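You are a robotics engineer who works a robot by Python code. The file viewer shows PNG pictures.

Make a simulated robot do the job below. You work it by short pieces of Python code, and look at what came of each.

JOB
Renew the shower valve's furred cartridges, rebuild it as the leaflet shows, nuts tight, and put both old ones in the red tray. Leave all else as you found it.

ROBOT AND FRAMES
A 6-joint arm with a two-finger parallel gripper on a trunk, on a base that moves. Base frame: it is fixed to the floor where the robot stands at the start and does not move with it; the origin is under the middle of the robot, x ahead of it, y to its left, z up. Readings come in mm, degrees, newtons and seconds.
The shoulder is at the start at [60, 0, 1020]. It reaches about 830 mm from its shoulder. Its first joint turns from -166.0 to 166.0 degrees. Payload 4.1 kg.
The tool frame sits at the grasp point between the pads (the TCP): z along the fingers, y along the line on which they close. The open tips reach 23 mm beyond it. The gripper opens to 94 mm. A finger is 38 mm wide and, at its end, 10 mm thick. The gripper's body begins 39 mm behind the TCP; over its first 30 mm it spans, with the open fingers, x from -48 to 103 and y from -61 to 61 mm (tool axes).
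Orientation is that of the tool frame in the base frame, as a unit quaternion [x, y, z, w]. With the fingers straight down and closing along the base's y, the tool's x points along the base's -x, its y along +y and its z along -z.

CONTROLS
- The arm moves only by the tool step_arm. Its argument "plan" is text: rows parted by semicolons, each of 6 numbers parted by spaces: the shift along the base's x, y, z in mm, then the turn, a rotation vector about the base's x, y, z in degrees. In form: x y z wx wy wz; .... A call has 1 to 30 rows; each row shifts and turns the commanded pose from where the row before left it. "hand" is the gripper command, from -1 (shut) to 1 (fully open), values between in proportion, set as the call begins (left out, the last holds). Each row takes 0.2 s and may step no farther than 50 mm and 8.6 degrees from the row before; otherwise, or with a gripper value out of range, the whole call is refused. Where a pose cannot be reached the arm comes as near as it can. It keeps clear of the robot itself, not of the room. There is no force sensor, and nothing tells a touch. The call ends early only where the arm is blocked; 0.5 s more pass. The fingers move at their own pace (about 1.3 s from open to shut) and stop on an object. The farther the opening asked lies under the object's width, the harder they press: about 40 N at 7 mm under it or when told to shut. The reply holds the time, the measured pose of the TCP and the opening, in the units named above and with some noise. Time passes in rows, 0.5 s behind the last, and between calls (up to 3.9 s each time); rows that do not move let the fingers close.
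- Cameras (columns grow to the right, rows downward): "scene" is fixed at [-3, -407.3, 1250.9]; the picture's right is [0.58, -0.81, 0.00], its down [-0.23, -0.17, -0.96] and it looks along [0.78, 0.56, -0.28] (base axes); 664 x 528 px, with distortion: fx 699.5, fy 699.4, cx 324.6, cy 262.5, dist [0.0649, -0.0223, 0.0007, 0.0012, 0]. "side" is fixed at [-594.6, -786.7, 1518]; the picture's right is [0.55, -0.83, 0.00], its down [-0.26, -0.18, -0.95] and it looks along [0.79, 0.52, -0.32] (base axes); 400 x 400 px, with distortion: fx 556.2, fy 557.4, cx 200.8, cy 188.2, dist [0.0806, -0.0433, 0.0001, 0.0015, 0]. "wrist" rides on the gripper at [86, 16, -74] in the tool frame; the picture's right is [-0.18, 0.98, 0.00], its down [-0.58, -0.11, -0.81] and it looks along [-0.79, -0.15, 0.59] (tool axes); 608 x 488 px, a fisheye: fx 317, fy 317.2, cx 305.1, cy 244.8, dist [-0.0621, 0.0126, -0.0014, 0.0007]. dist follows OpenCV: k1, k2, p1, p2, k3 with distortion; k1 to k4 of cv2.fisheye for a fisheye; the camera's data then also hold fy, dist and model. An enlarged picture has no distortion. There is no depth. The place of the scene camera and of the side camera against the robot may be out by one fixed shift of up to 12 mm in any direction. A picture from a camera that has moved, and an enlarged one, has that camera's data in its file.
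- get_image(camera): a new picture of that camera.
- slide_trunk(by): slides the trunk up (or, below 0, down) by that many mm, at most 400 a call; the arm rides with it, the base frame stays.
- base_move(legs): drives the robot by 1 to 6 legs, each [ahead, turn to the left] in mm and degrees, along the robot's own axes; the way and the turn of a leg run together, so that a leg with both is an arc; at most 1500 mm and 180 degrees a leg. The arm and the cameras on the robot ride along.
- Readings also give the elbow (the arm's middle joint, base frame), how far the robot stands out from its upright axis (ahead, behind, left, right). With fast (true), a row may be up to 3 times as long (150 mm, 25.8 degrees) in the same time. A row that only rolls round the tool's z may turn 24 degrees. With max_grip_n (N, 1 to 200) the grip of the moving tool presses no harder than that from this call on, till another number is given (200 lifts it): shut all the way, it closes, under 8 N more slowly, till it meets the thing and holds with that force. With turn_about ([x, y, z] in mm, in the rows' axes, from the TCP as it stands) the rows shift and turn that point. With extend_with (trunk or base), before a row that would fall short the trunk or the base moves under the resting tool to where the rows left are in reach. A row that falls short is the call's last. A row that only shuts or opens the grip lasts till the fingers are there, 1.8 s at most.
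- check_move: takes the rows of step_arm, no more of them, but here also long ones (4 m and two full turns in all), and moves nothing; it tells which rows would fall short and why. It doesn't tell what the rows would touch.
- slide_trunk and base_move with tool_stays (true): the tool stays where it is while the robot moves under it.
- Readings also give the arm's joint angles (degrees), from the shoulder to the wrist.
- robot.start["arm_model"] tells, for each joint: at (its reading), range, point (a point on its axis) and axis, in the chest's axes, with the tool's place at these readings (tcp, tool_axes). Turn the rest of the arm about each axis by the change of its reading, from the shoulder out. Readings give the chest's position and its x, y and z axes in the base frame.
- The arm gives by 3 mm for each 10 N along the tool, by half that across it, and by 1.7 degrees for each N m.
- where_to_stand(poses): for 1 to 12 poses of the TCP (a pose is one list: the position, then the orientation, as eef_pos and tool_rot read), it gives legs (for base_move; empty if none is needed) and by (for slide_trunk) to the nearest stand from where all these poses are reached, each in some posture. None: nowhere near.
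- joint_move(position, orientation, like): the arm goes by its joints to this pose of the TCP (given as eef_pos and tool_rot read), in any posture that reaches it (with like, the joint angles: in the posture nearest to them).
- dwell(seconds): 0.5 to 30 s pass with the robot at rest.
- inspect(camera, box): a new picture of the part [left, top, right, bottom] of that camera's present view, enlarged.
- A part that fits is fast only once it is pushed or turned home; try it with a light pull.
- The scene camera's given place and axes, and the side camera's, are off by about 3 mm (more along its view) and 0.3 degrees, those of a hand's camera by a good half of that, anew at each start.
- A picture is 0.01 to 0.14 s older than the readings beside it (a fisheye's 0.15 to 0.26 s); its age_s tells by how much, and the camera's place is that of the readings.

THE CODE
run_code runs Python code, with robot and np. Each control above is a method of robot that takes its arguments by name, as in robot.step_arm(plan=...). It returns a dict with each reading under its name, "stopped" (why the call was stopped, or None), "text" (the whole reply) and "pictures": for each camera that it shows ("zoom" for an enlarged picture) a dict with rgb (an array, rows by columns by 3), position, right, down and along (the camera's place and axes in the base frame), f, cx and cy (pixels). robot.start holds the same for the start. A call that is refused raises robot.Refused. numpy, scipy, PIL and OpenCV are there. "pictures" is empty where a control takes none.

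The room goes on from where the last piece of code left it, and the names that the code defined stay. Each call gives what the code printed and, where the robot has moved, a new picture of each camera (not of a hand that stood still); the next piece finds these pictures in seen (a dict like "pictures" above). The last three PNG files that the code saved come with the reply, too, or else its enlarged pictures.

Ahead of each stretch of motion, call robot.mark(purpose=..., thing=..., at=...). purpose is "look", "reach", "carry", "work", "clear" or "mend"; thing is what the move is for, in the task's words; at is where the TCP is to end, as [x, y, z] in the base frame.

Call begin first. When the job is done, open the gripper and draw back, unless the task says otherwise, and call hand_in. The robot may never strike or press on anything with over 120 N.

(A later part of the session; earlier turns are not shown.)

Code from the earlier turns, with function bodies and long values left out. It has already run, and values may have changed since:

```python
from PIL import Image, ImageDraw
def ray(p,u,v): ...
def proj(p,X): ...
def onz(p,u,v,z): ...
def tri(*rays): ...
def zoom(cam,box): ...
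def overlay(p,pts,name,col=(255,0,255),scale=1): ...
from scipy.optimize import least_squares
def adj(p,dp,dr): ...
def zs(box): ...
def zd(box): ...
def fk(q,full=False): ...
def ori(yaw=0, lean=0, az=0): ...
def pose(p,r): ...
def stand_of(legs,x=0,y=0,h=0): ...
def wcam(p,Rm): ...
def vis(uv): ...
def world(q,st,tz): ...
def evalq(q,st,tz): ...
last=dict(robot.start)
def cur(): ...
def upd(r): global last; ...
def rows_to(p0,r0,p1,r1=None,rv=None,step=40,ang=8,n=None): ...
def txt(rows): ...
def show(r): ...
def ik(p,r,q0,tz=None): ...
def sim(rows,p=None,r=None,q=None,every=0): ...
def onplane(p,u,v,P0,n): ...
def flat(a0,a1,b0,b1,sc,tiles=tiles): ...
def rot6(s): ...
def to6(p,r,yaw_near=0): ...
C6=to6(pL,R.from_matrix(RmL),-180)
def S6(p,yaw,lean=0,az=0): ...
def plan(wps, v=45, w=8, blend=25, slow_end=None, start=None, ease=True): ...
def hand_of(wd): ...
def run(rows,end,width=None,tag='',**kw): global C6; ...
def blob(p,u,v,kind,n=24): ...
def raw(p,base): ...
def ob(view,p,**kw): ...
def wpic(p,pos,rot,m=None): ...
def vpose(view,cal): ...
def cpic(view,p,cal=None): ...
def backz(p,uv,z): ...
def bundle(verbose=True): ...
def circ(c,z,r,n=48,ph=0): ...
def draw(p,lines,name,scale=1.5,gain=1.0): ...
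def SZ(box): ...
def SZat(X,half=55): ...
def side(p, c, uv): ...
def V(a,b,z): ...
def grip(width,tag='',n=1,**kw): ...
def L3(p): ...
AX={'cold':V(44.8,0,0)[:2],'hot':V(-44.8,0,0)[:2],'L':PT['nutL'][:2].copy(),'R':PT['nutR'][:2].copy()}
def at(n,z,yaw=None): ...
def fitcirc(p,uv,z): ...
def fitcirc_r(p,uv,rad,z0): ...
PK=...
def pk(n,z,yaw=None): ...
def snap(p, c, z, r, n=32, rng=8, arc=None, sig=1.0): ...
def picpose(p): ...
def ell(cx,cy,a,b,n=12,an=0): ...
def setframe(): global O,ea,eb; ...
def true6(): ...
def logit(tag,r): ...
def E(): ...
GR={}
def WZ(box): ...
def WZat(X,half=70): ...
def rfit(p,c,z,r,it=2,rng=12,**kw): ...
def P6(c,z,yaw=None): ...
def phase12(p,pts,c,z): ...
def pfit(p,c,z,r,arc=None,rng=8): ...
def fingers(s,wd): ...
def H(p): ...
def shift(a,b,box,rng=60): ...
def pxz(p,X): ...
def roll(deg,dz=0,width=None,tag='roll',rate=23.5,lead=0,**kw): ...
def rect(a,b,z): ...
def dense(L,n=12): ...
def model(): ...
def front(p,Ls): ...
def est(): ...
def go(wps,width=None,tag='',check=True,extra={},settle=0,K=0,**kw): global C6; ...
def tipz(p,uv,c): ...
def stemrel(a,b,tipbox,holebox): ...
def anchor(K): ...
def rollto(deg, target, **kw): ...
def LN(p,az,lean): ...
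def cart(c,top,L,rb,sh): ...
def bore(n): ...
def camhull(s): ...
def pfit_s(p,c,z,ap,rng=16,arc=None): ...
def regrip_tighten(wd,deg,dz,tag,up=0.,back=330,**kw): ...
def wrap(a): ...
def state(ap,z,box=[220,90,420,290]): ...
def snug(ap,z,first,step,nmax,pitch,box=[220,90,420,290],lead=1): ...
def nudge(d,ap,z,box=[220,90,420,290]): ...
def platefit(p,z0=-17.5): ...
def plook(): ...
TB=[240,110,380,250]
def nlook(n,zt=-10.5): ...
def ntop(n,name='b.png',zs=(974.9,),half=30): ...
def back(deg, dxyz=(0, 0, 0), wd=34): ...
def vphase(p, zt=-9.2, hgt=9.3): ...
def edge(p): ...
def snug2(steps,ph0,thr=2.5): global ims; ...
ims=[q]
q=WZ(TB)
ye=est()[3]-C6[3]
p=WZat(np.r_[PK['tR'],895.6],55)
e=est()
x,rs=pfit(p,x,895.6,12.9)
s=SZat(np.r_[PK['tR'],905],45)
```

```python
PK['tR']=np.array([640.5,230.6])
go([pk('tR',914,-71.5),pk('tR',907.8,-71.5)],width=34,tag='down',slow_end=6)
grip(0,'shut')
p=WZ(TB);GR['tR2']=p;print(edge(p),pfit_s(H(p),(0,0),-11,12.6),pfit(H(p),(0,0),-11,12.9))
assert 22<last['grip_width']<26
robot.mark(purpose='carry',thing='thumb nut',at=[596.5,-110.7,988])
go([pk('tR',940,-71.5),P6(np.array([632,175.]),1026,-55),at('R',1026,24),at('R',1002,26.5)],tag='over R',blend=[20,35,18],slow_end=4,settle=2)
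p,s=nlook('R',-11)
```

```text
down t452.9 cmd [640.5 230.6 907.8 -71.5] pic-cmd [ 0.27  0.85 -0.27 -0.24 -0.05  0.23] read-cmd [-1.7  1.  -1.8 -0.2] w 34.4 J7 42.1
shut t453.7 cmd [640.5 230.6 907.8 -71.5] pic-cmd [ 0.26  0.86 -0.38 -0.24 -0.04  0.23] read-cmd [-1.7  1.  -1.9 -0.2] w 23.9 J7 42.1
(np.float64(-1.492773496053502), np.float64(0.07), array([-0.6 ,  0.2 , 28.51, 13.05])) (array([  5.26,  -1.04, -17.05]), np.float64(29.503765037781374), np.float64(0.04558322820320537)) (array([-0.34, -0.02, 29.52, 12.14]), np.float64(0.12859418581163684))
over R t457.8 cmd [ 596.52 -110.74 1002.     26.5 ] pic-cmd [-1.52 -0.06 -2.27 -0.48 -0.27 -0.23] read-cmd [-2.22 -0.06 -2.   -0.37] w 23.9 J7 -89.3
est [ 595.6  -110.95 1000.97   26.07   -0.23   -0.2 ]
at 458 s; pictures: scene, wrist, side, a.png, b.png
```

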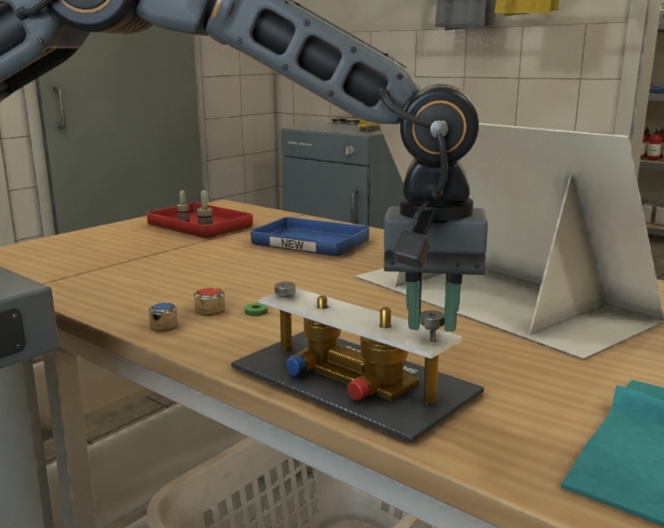

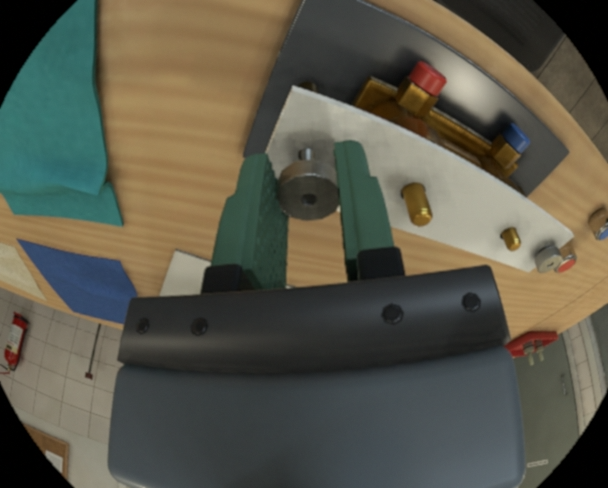

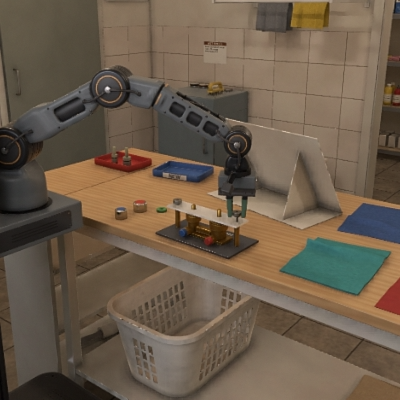

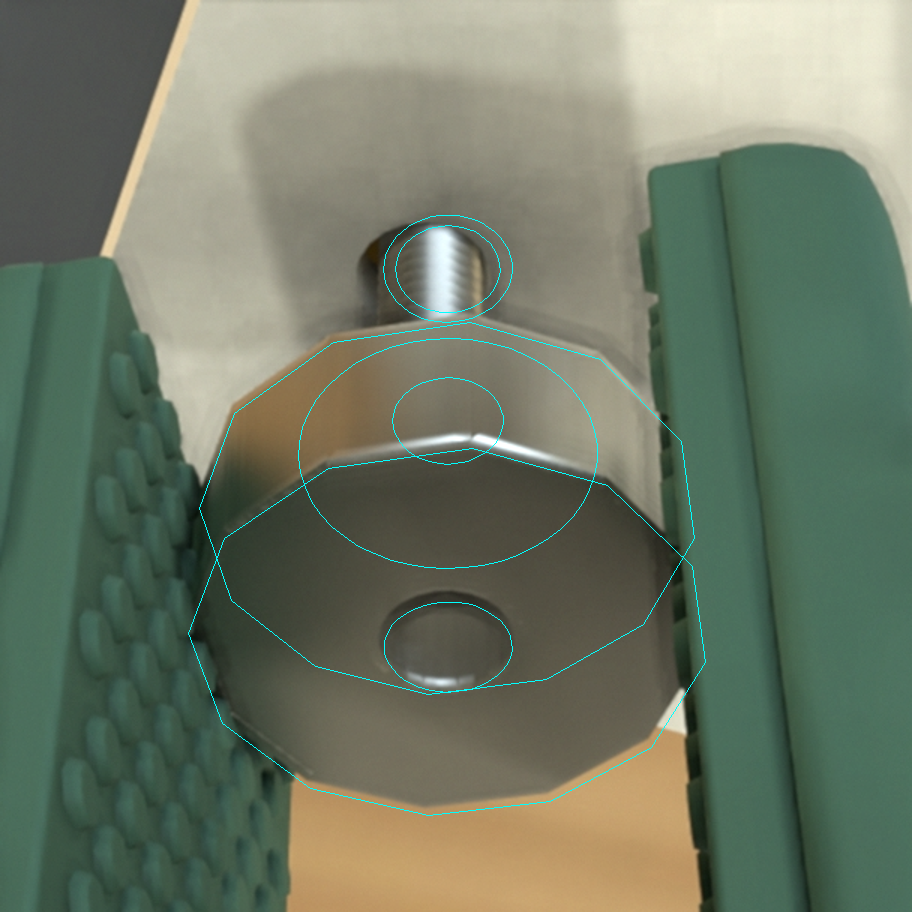

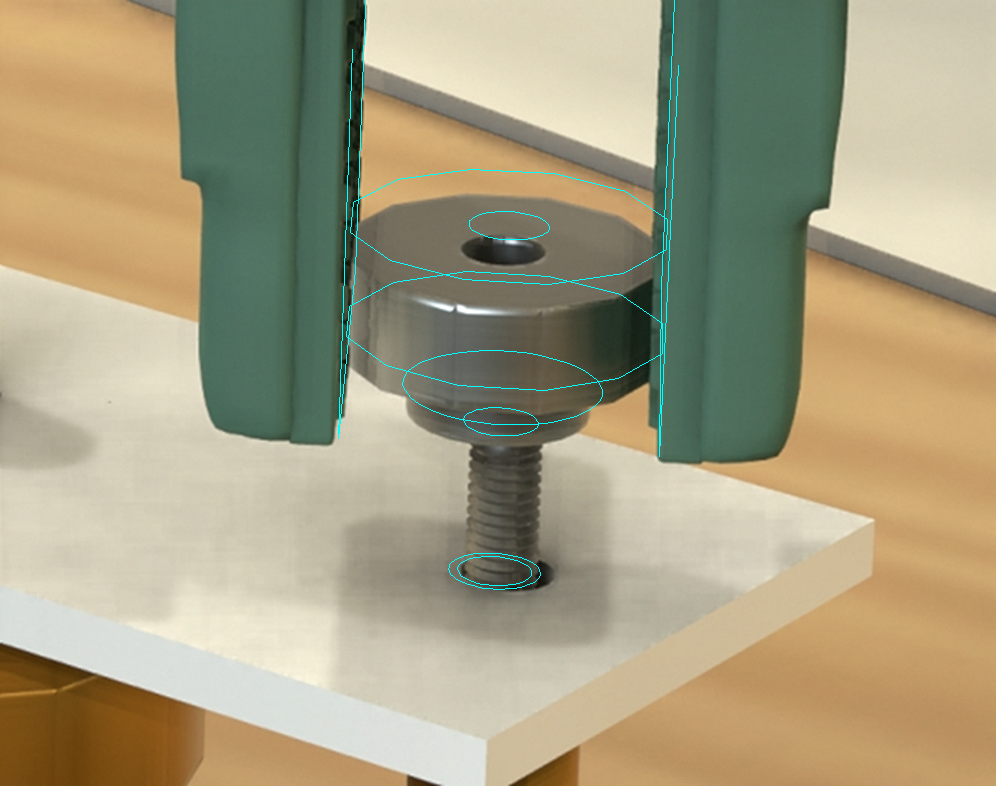

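```python
C6[:3]+=[-0.33,0.67,-1.3]
go([at('R',1000.3,26.5),at('R',988.4,26.5)],tag='onto thread',v=6,blend=.5,slow_end=3,settle=2)
p,s=nlook('R',-11.6);q=WZ(TB);print(edge(q),pfit_s(H(q),(0,0),-11.5,12.6))
```

```text
onto thread t459.1 cmd [ 596.52 -110.74  988.4    26.5 ] pic-cmd [ 0.39 -1.36  1.68 -0.74 -0.12 -0.16] read-cmd [-0.82  0.44  0.9  -0.73] w 23.6 J7 -88.9
est [ 597.26 -111.35  990.79   25.76   -0.1    -0.15]
(np.float64(13.329946258918206), np.float64(0.56), array([ 6.24,  0.09, 13.33, 17.96])) (array([ -0.16,  -0.16, -12.33]), np.float64(3.676156072868118), np.float64(0.07153098417775183))
at 459 s; pictures: scene, wrist, side, a.png, b.png
```

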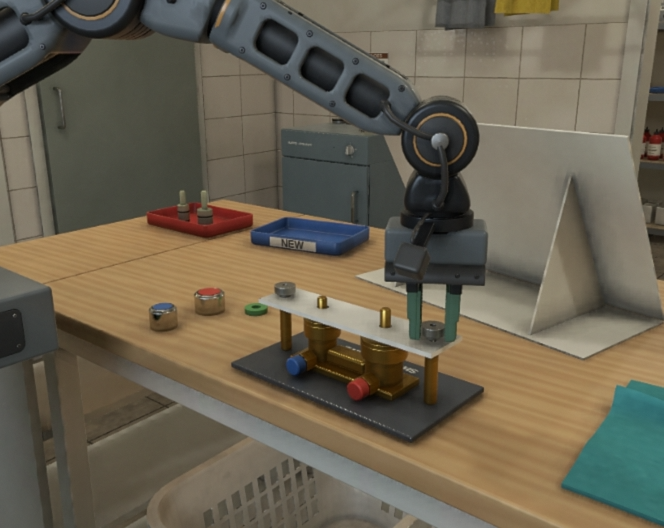

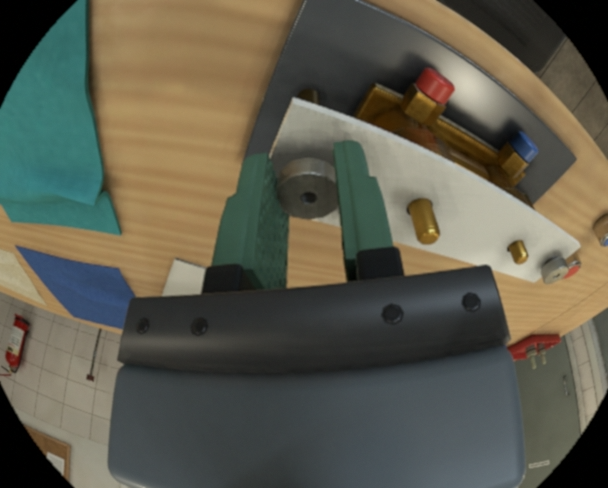

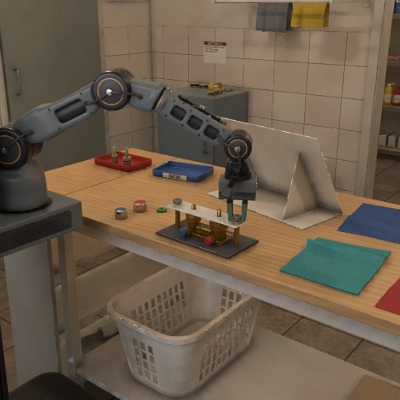

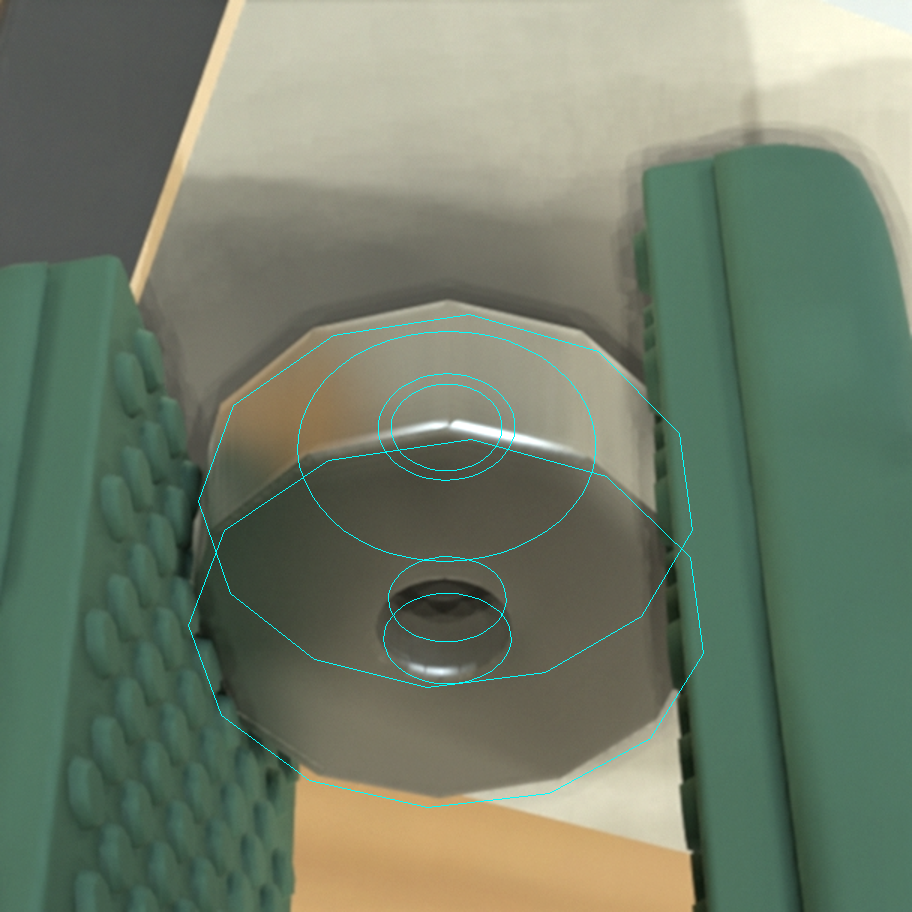

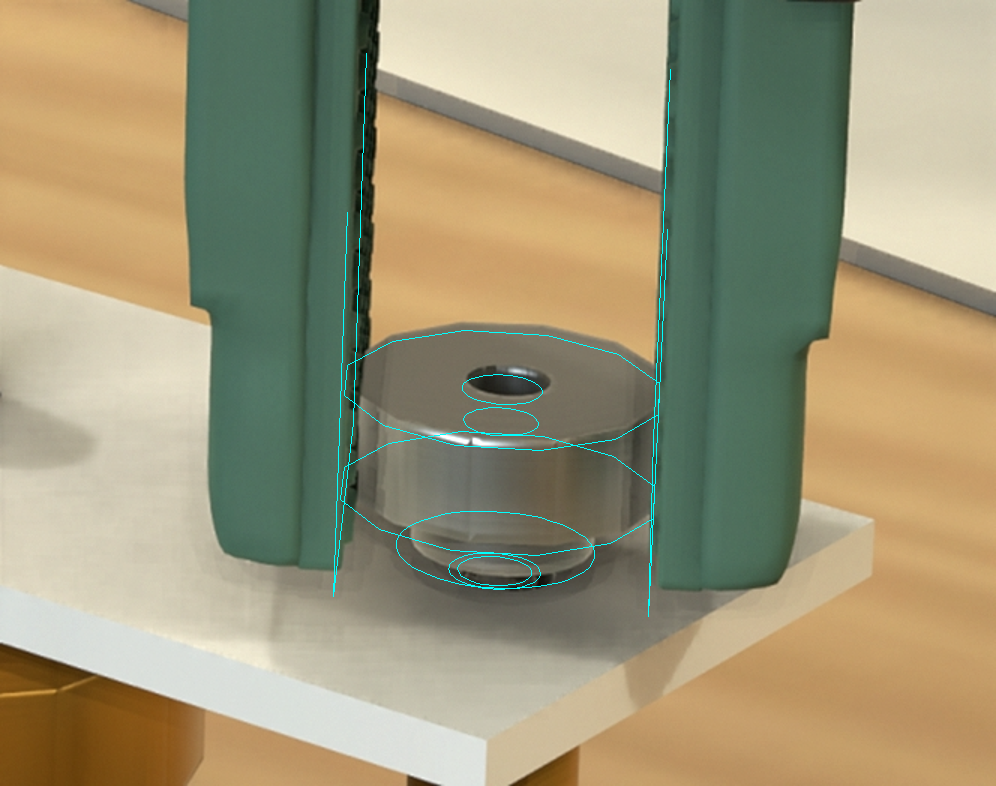

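```python
robot.mark(purpose='work',thing='thumb nut',at=[596.7,-111.1,986.3])
sR0=ntop('R','a.png',zs=(974.3,))
def edge(p,zs=(-18.6,-20,-21.5,-17)):
    h=H(p);out=[]
    for z in zs:
        x,rs=pfit(h,(0,0),z,12.9,arc=(125,235),rng=10);out.append((rs+.1*abs(x[3]-12.5),wrap(x[2]),round(rs,2),x,z))
    o=min(out,key=lambda a:a[0]);return o[1],o[2],np.r_[o[3],o[4]]
print(edge(q))
roll(-257.5,-0.4,tag='tighten 0')
q=WZ(TB);e=edge(q);print(e,est());ims=[q]
back(330+float(np.clip(e[0],-10,3.5)),(0.2,-0.4,-0.9))
q=WZ(TB);print(edge(q),est());ims.append(q)
roll(-231-C6[3],-0.7,width=0,lead=1,tag='tighten 1')
q=WZ(TB);e=edge(q);print(e,est());ims.append(q)
Image.fromarray(np.hstack([i['rgb'][200:560,130:470] for i in ims[-4:]])).save('b.png')
```

```text
(np.float64(3.506952336548405), np.float64(0.02), array([ -1.37,   0.06,   3.51,  12.53, -20.  ]))
tighten 0 t462.2 cmd [ 596.52 -110.74  988.   -231.  ] pic-cmd [-0.82 -1.41  1.69 -0.41  0.04  0.05] read-cmd [-1.82 -0.76  0.5  -0.54] w 23.0 J7 168.3
(np.float64(5.963331873563664), np.float64(0.01), array([ -1.28,   0.05,   5.96,  12.52, -20.  ])) [ 596.15 -111.97  990.2  -231.48   -0.     -0.02]
back t466.2 cmd [ 596.72 -111.14  987.1   102.5 ] pic-cmd [-0.56 -2.13  0.06 -0.18  0.23  0.09] read-cmd [-1.52 -1.66 -0.1  -0.16] w 34.0 J7 -165.5
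(np.float64(3.3782473109422853), np.float64(0.01), array([ -0.69,   0.65,   3.38,  12.44, -18.6 ])) [ 596.63 -113.18  988.18  102.33    0.15    0.09]
tighten 1 t470.8 cmd [ 596.72 -111.14  986.4  -231.  ] pic-cmd [-0.52 -2.83  0.55 -0.48 -0.01 -0.19] read-cmd [-2.32 -1.46  0.5  -0.44] w 24.9 J7 168.1
(np.float64(2.195773921607646), np.float64(0.01), array([  0.79,  -0.04,   2.2 ,  12.55, -20.  ])) [ 596.25 -113.43  988.02 -231.46    0.05   -0.25]
at 471 s; pictures: scene, wrist, side, a.png, b.png
```

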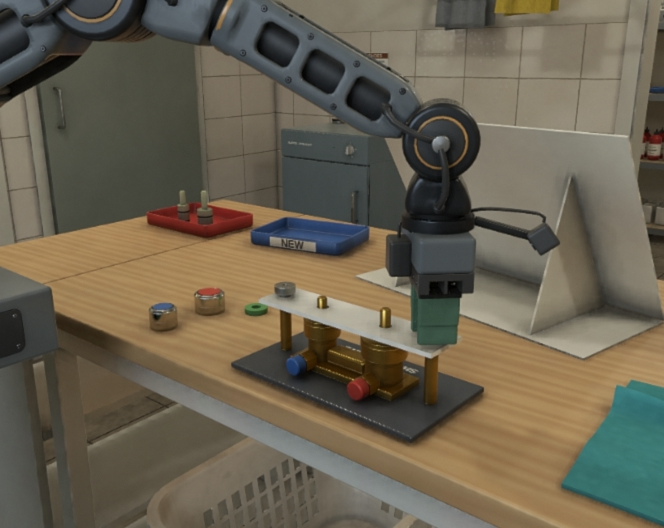

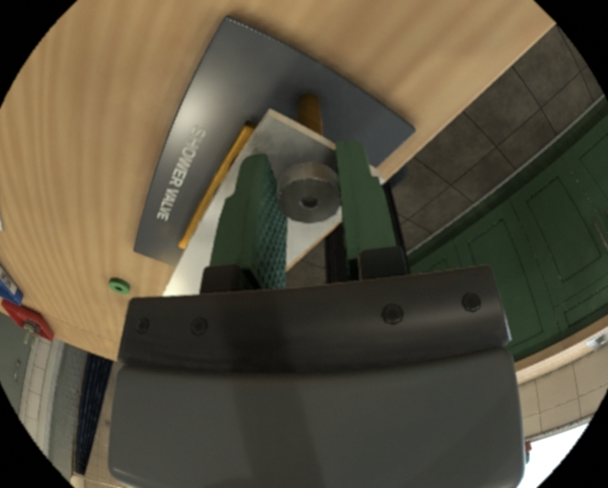

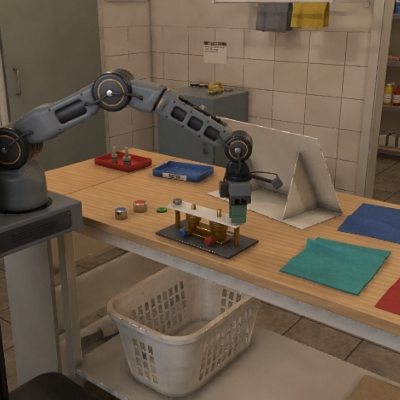

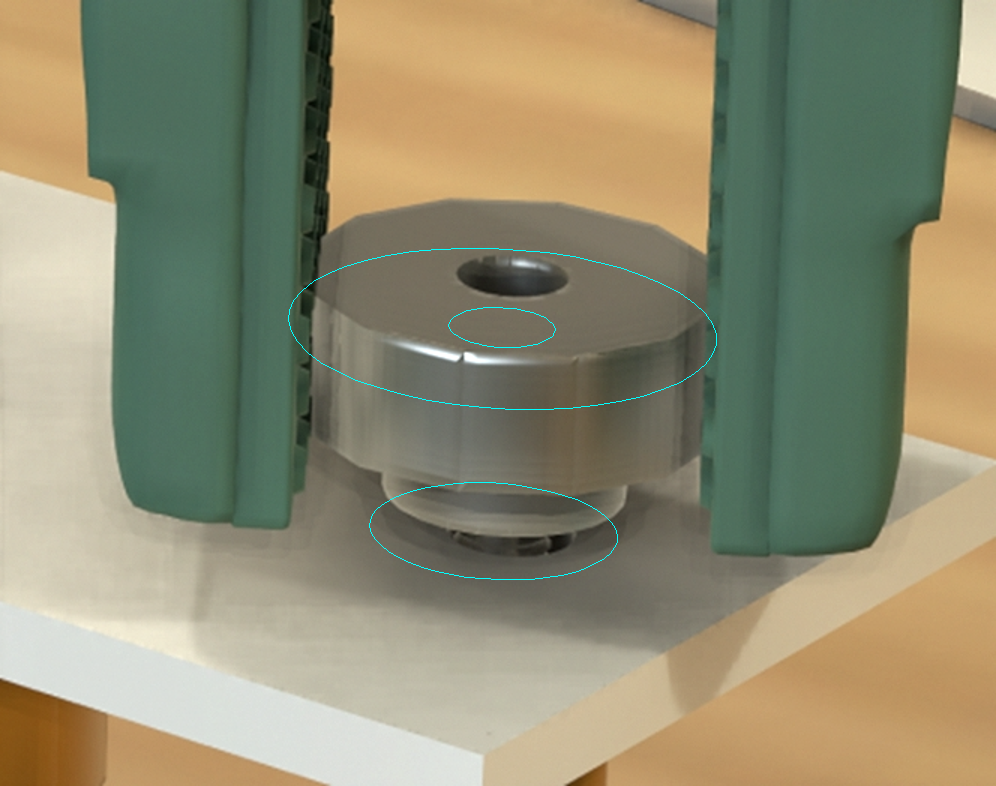

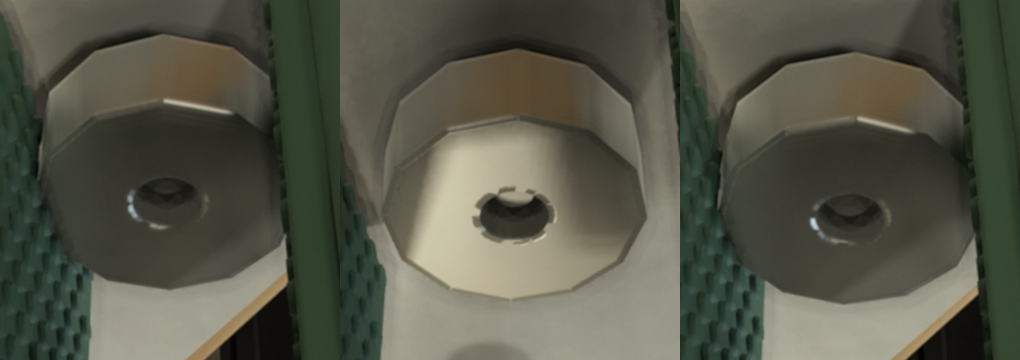

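```python
back(332.2,(0,0.8,-0.2))
q=WZ(TB);e=edge(q);print(e,est());ims=[q]
roll(-231-C6[3],-0.7,width=0,lead=1,tag='tighten 2')
q=WZ(TB);e=edge(q);print(e,est());ims.append(q)
back(300+float(np.clip(e[0],-12,12)),(0,0,0.3))
q=WZ(TB);e=edge(q);print(e,est());ims.append(q)
roll(-175,-0.3,width=0,lead=1,tag='tighten 3')
q=WZ(TB);e=edge(q);print(e,est(),C6);ims.append(q)
Image.fromarray(np.hstack([i['rgb'][200:560,130:470] for i in ims[-4:]])).save('b.png')
```

```text
back t475.0 cmd [ 596.72 -110.34  986.2   101.2 ] pic-cmd [-0.32 -2.38  2.97 -0.51  0.24 -0.02] read-cmd [-0.82 -1.36  1.8  -0.33] w 33.9 J7 -164.0
(np.float64(2.109023155034471), np.float64(0.01), array([ -0.2 ,   0.43,   2.11,  12.55, -21.5 ])) [ 597.1  -112.36  989.69  100.78    0.25   -0.04]
tighten 2 t479.1 cmd [ 596.72 -110.34  985.5  -231.  ] pic-cmd [-1.16 -1.94  3.07 -0.65  0.04  0.01] read-cmd [-2.12 -1.66  0.8  -0.44] w 23.7 J7 168.4
(np.float64(-1.0082041308604346), np.float64(0.02), array([ -1.02,   0.18,  28.99,  12.42, -20.  ])) [ 596.03 -112.29  988.53 -231.54    0.07   -0.02]
back t483.8 cmd [ 596.72 -110.34  985.8    67.99] pic-cmd [ 0.03  0.07  3.04 -0.44  0.12 -0.1 ] read-cmd [-2.02 -1.16  1.3  -0.33] w 33.9 J7 -130.7
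(np.float64(-1.8305901855572628), np.float64(0.07), array([ -1.48,   0.62,  28.17,  12.31, -21.5 ])) [ 596.68 -111.03  989.07   67.61    0.09   -0.1 ]
tighten 3 t486.8 cmd [ 596.72 -110.34  985.5  -107.01] pic-cmd [ 0.12 -1.68  2.48  0.07 -0.32  0.08] read-cmd [-1.82 -1.96  1.1   0.18] w 24.9 J7 43.9
(np.float64(-0.6943359817147012), np.float64(0.02), array([ -1.22,   0.1 ,  29.31,  12.53, -21.5 ])) [ 596.82 -112.31  988.39 -106.88   -0.24    0.05] [ 596.72 -110.34  985.5  -107.01    0.      0.  ]
at 487 s; pictures: scene, wrist, side, b.png
```

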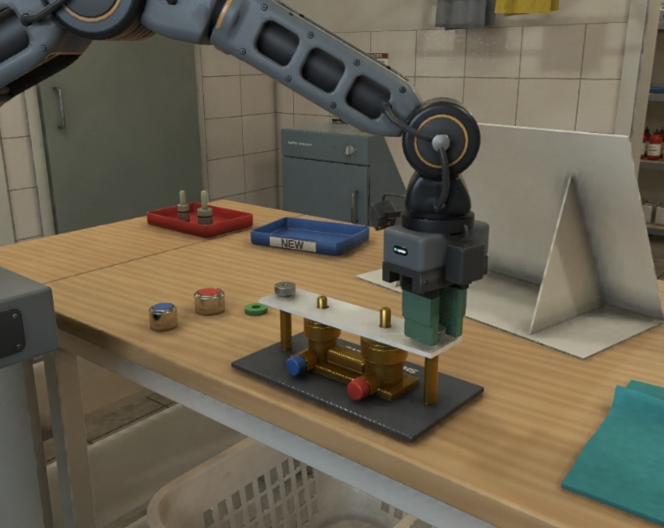

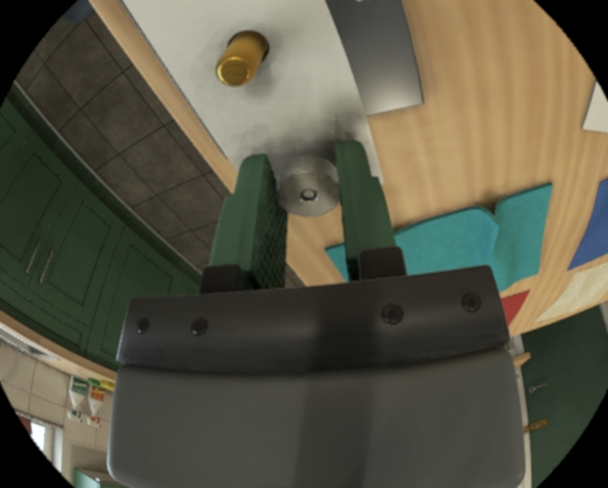

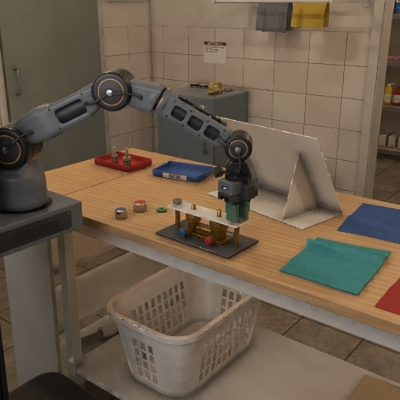

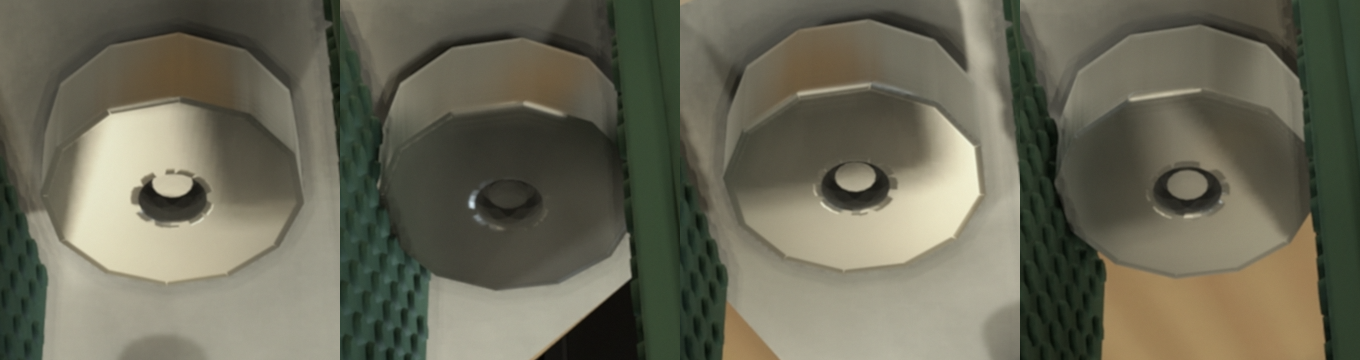

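```python
snug2([16,12,12],-0.7,thr=6)
sR1=ntop('R','b.png',zs=(974.3,))
```

```text
snug t487.3 cmd [ 596.72 -110.34  985.48 -123.01] pic-cmd [ 0.19 -2.45  3.34 -0.29 -0.23  0.16] read-cmd [-1.62 -0.56  1.42 -0.27] w 24.5 J7 60.4
   slip 8.8 res 0.02 lag -0.3 nut -115.2 [  0.34   0.27   8.06  12.51 -21.5 ]
at 487 s; pictures: scene, wrist, side, a.png, b.png
```

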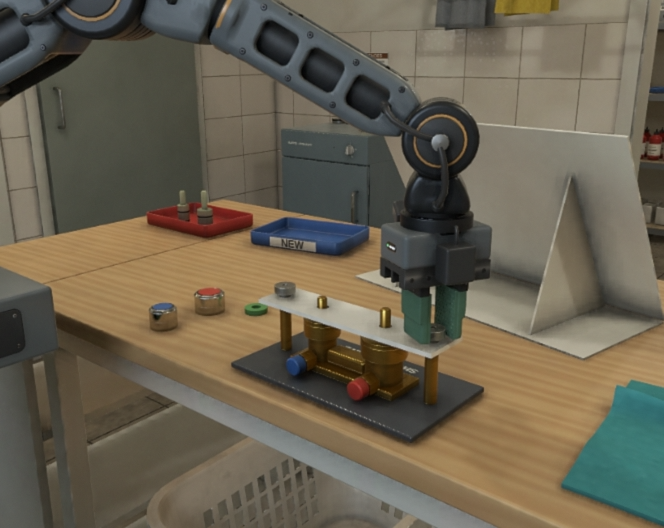

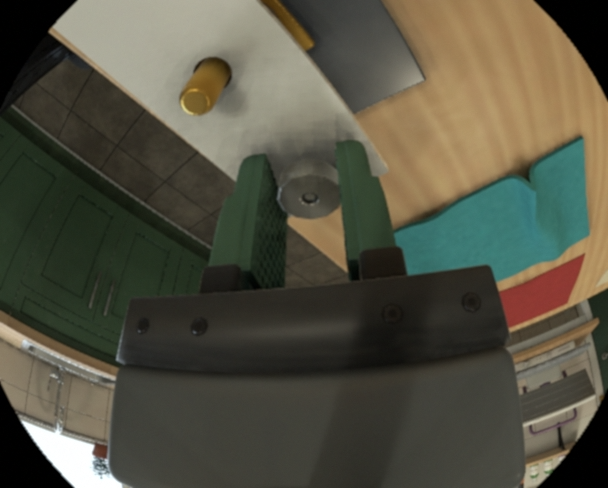

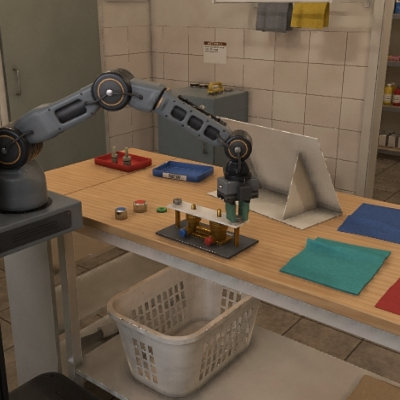

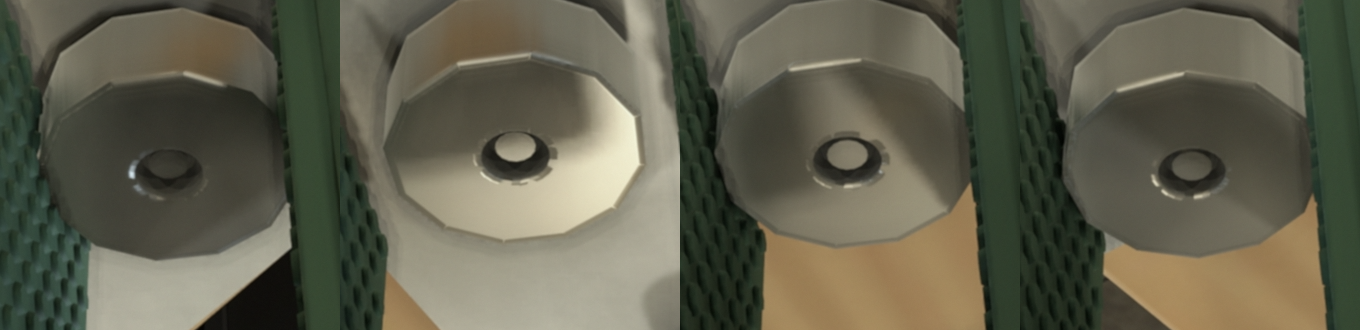

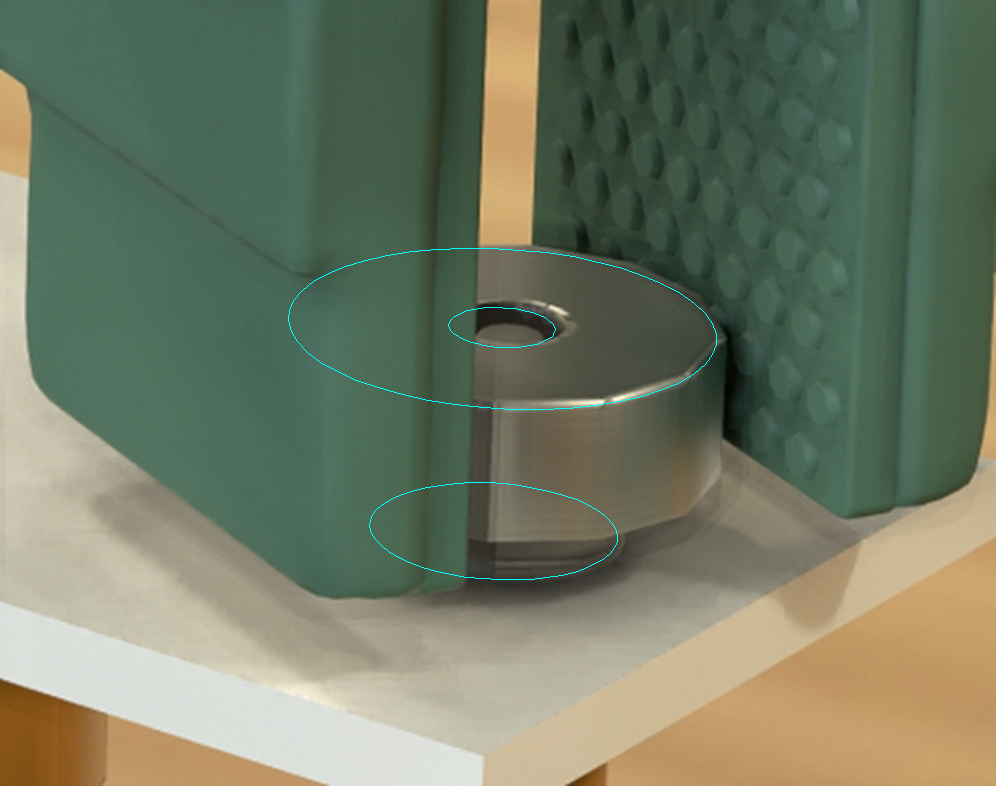

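```python
snug2([15,15],-0.7,thr=60)
sR1=ntop('R','b.png',zs=(974.3,))
```

```text
snug t487.9 cmd [ 596.72 -110.34  985.46 -138.01] pic-cmd [ 0.15 -1.78  3.26  0.16  0.02 -0.13] read-cmd [-1.22 -0.36  1.34  0.31] w 23.2 J7 74.6
   slip -8.3 res 0.02 lag 0.2 nut -146.8 [  0.47   0.16  20.98  12.5  -21.5 ]
snug t488.5 cmd [ 596.72 -110.34  985.44 -153.01] pic-cmd [ 2.1  -1.75  3.22  0.65 -0.04 -0.25] read-cmd [-1.22 -0.76  1.36  0.66] w 23.2 J7 89.1
   slip -4.3 res 0.01 lag 0.7 nut -157.3 [  0.52   0.08  25.05  12.49 -21.5 ]
at 489 s; pictures: scene, wrist, side, a.png, b.png
```

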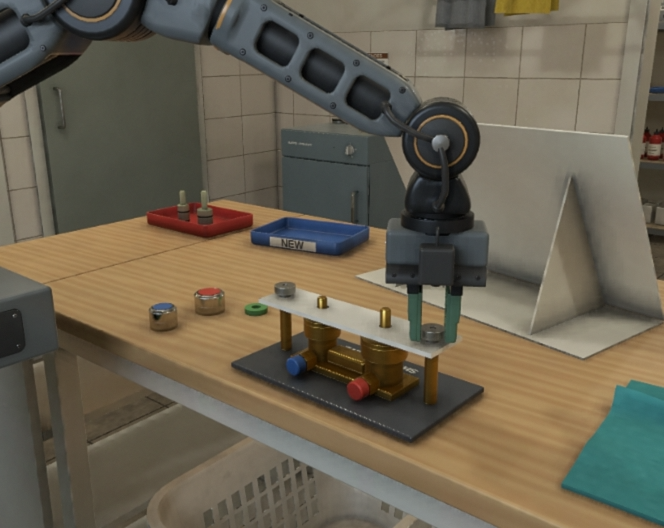

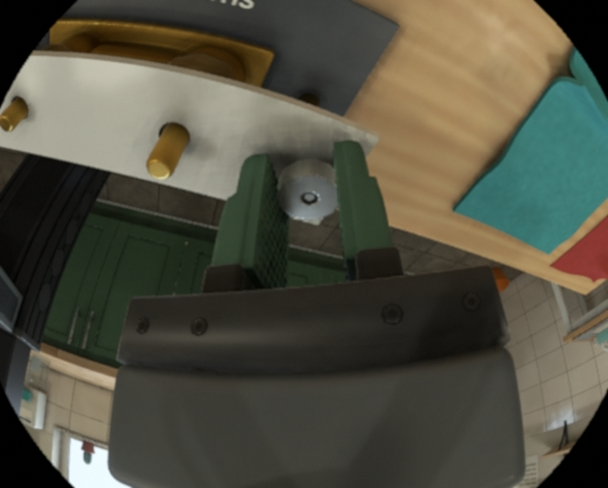

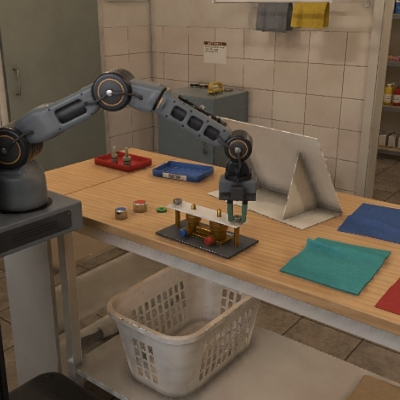

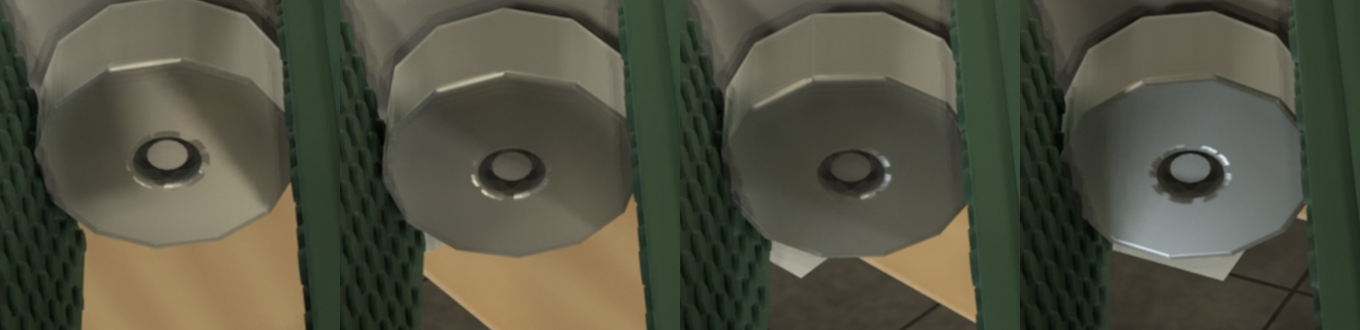

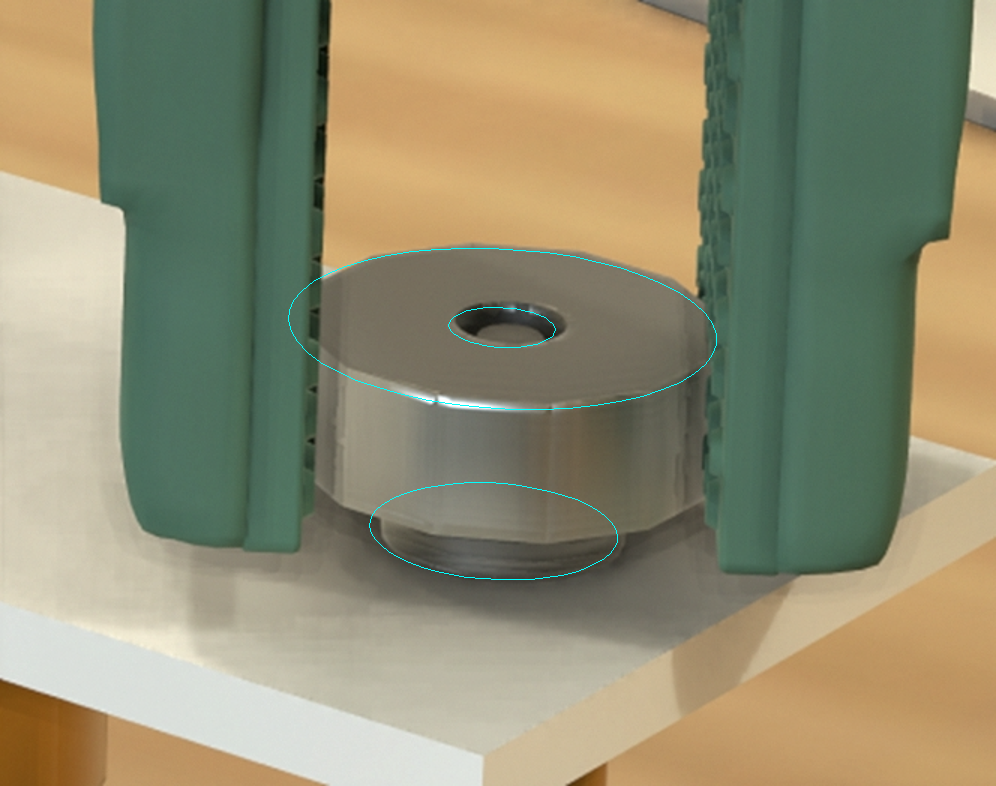

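```python
robot.mark(purpose='clear',thing='thumb nut',at=[596.7,-111.1,1015])
grip(36,'open')
anchor(.7)
robot.mark(purpose='reach',thing='green ring',at=[711.6,228.1,906.2])
go([P6(C6[:2],1020,-153),P6(np.array([690,150.]),1020,-108),pk('ring',985,-98),pk('ring',932,-95.8)],width=47,tag='pre ring',blend=[14,40,30],slow_end=6,settle=2)
p=WZat(np.r_[PK['ring'],890],60);e=est();print(e)
c,rs=rfit(p,PK['ring'],890,16.8,rng=20);c2,rs2=rfit(p,c,890,6.5);print(c,rs,c2,rs2)
draw(p,[circ(c,890,16.8),circ(c,890,6.5)]+fingers(C6,last['grip_width']),'a.png',gain=1.3)
s=SZat(np.r_[PK['ring'],902],45)
draw(s,[circ(c,890,16.8),circ(c,890,6.5)]+fingers(np.r_[C6[:3],e[3],0,0],last['grip_width']),'b.png',gain=1.3)
```

```text
open t489.3 cmd [ 596.72 -110.34  985.44 -153.01] pic-cmd [-0.38  0.19  3.36 -0.5  -0.   -0.35] read-cmd [-1.42  0.14  1.76 -0.39] w 36.2 J7 90.1
pre ring t492.8 cmd [711.61 228.12 932.   -95.8 ] pic-cmd [ 0.37 -0.79  0.64 -0.59  0.17 -0.04] read-cmd [-0.61 -1.12 -0.5  -0.52] w 47.4 J7 70.0
[712.44 227.02 933.17 -96.36   0.29   0.01]
[711.25 229.13] 0.08596879640898081 [711.16 229.14] 0.2352097753551039
at 493 s; pictures: scene, wrist, side, a.png, b.png
```

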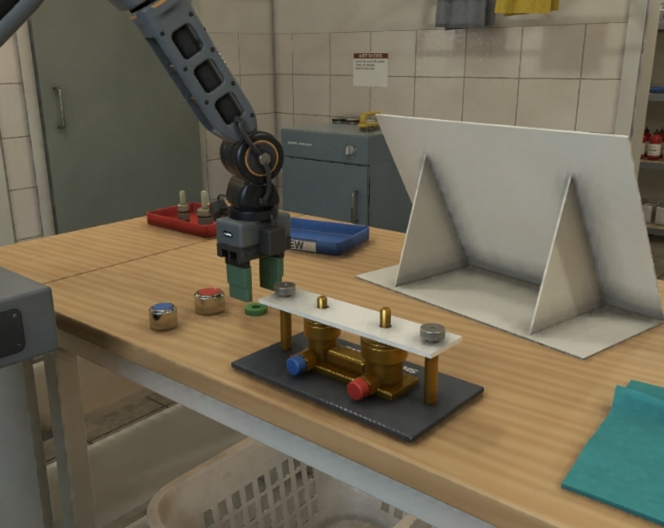

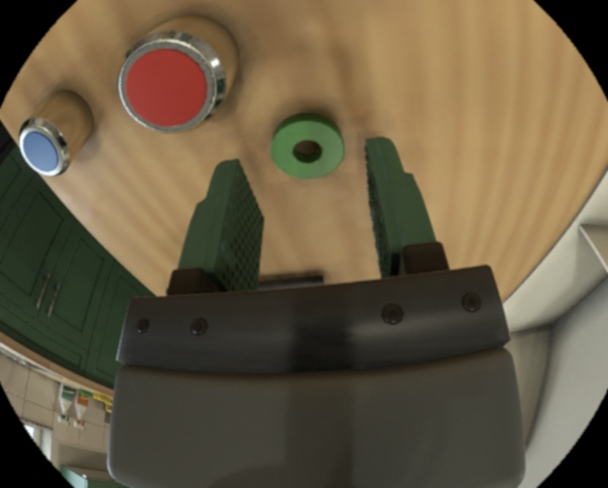

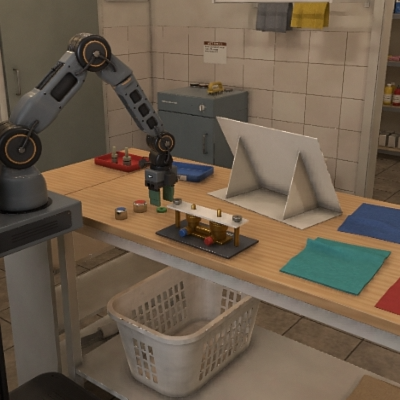

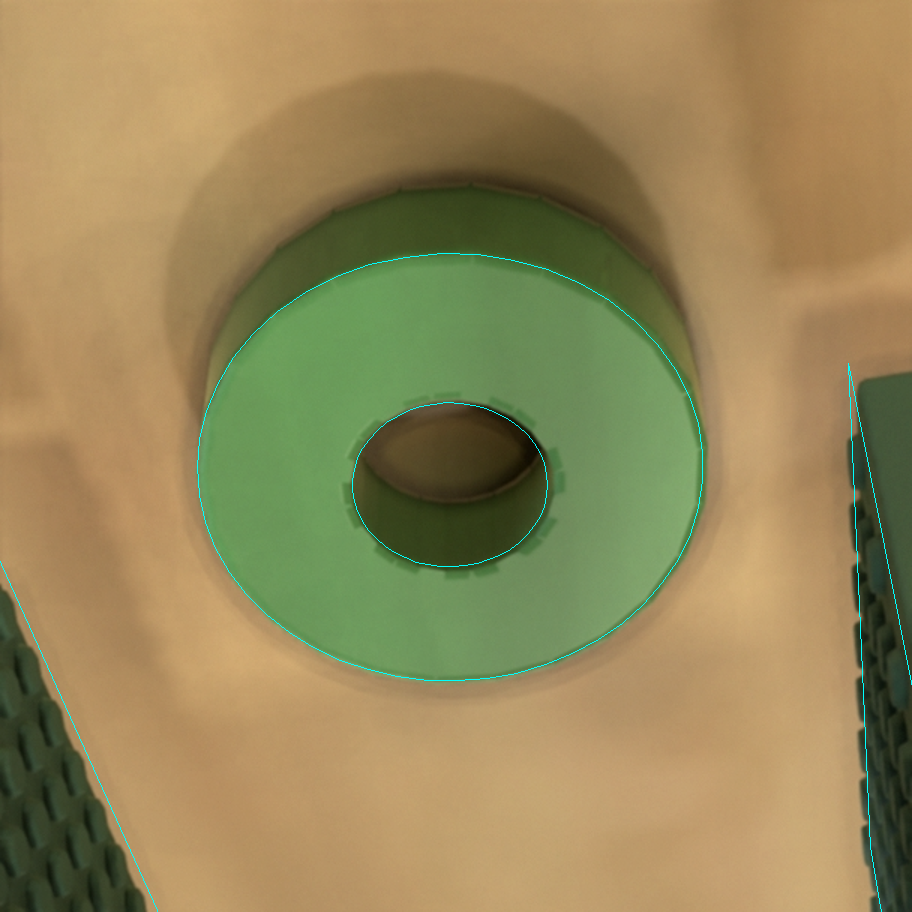

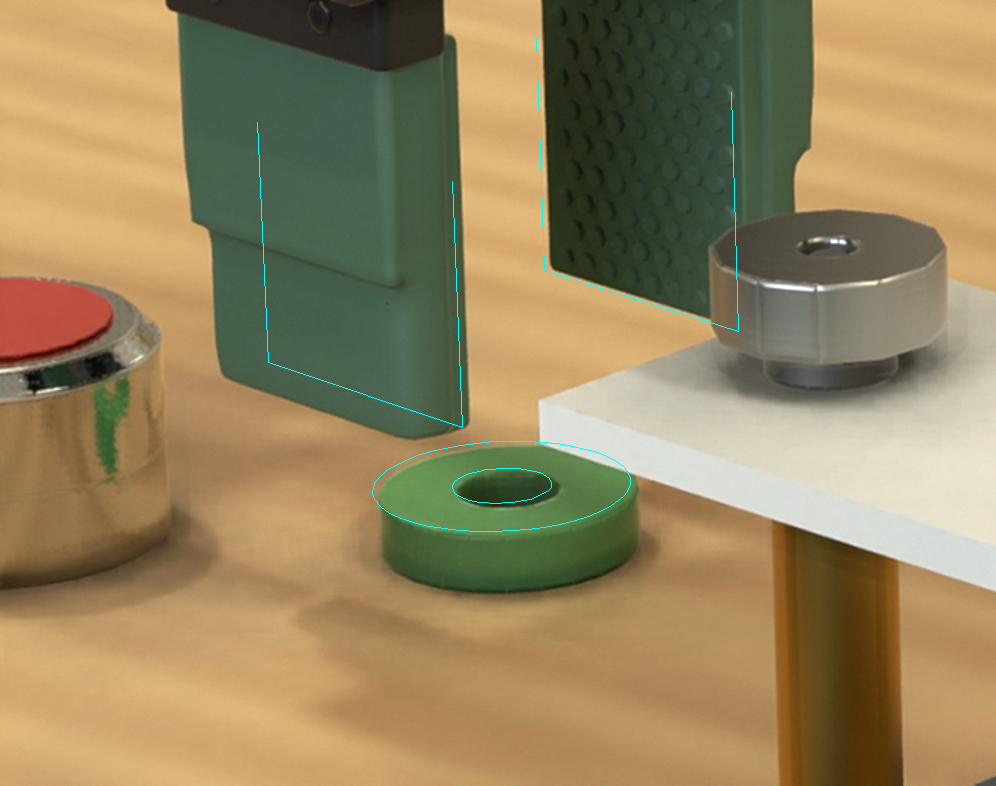

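```python
PK['ring']=np.array([711.25,229.1])
go([pk('ring',914),pk('ring',905.8)],width=43,tag='down',slow_end=6)
grip(0,'shut')
def circfit(p,z,r,c=(0,0),rng=16,arc=None):
    h=H(p);c,_=rfit(h,c,z,r,rng=rng,arc=arc);uv=snap(h,c,z,r,rng=6,arc=arc);X=backz(h,uv,z)[:,:2]
    s=least_squares(lambda x:np.linalg.norm(X-x[:2],axis=1)-x[2],[*c,r],loss='cauchy',f_scale=.08)
    o=h['position'];return s.x,o+(np.r_[s.x[:2],z]-o)*r/s.x[2],np.median(np.abs(s.fun))
p=WZ(TB);GR['ring2']=p;print(circfit(p,-16,16.8))
assert 30<last['grip_width']<35
robot.mark(purpose='carry',thing='green ring',at=[602.8,-51.6,985])
anchor(.5)
go([pk('ring',940),P6(np.array([700,170.]),1026,-104),at('hot',1026,-148),at('hot',1008,-149.6)],tag='over hot',blend=[20,35,16],slow_end=4,settle=2)
def rlook(n,zt,hh,ro,ri,ztop,zs=990,box=[245,105,375,235],half=42):
    e=est();print('est',e)
    p=WZ(box);c=C6[:2];z=C6[2]+zt
    st=[circ(AX[n],ztop,4.5),circ(AX[n],ztop-1.5,6),circ(AX[n],960.9,7),circ(AX[n],960.9,6)]
    nut=[circ(c,z,ro),circ(c,z,ri),circ(c,z-hh,ro)]
    draw(p,st+nut,'a.png',gain=1.3)
    s=SZat(np.r_[AX[n],zs],half);draw(s,st+nut+fingers(np.r_[C6[:3],e[3],0,0],last['grip_width']),'b.png',gain=1.3)
    return p,s
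p,s=rlook('hot',-16,8,16.8,6.5,981,zs=980)
```

```text
down t494.0 cmd [711.25 229.1  905.8  -95.8 ] pic-cmd [ 1.15 -1.06 -1.32 -0.6   0.24  0.08] read-cmd [-1.55 -1.1  -2.3  -0.52] w 43.3 J7 70.0
shut t495.2 cmd [711.25 229.1  905.8  -95.8 ] pic-cmd [ 1.79 -2.21 -1.35 -0.51  0.24 -0.  ] read-cmd [-1.55 -1.1  -1.8  -0.52] w 32.7 J7 70.0
(array([ 0.1 , -0.67, 16.96]), array([ -0.73,  -0.52, -15.13]), np.float64(0.19210400277409434))
over hot t498.8 cmd [ 602.83  -51.55 1008.   -149.6 ] pic-cmd [-0.84  0.41 -0.09 -0.35 -0.1   0.04] read-cmd [-2.93 -0.05  0.3  -0.13] w 32.7 J7 90.1
est [ 601.9   -51.52 1009.21 -149.84   -0.1     0.01]
at 499 s; pictures: scene, wrist, side, a.png, b.png
```

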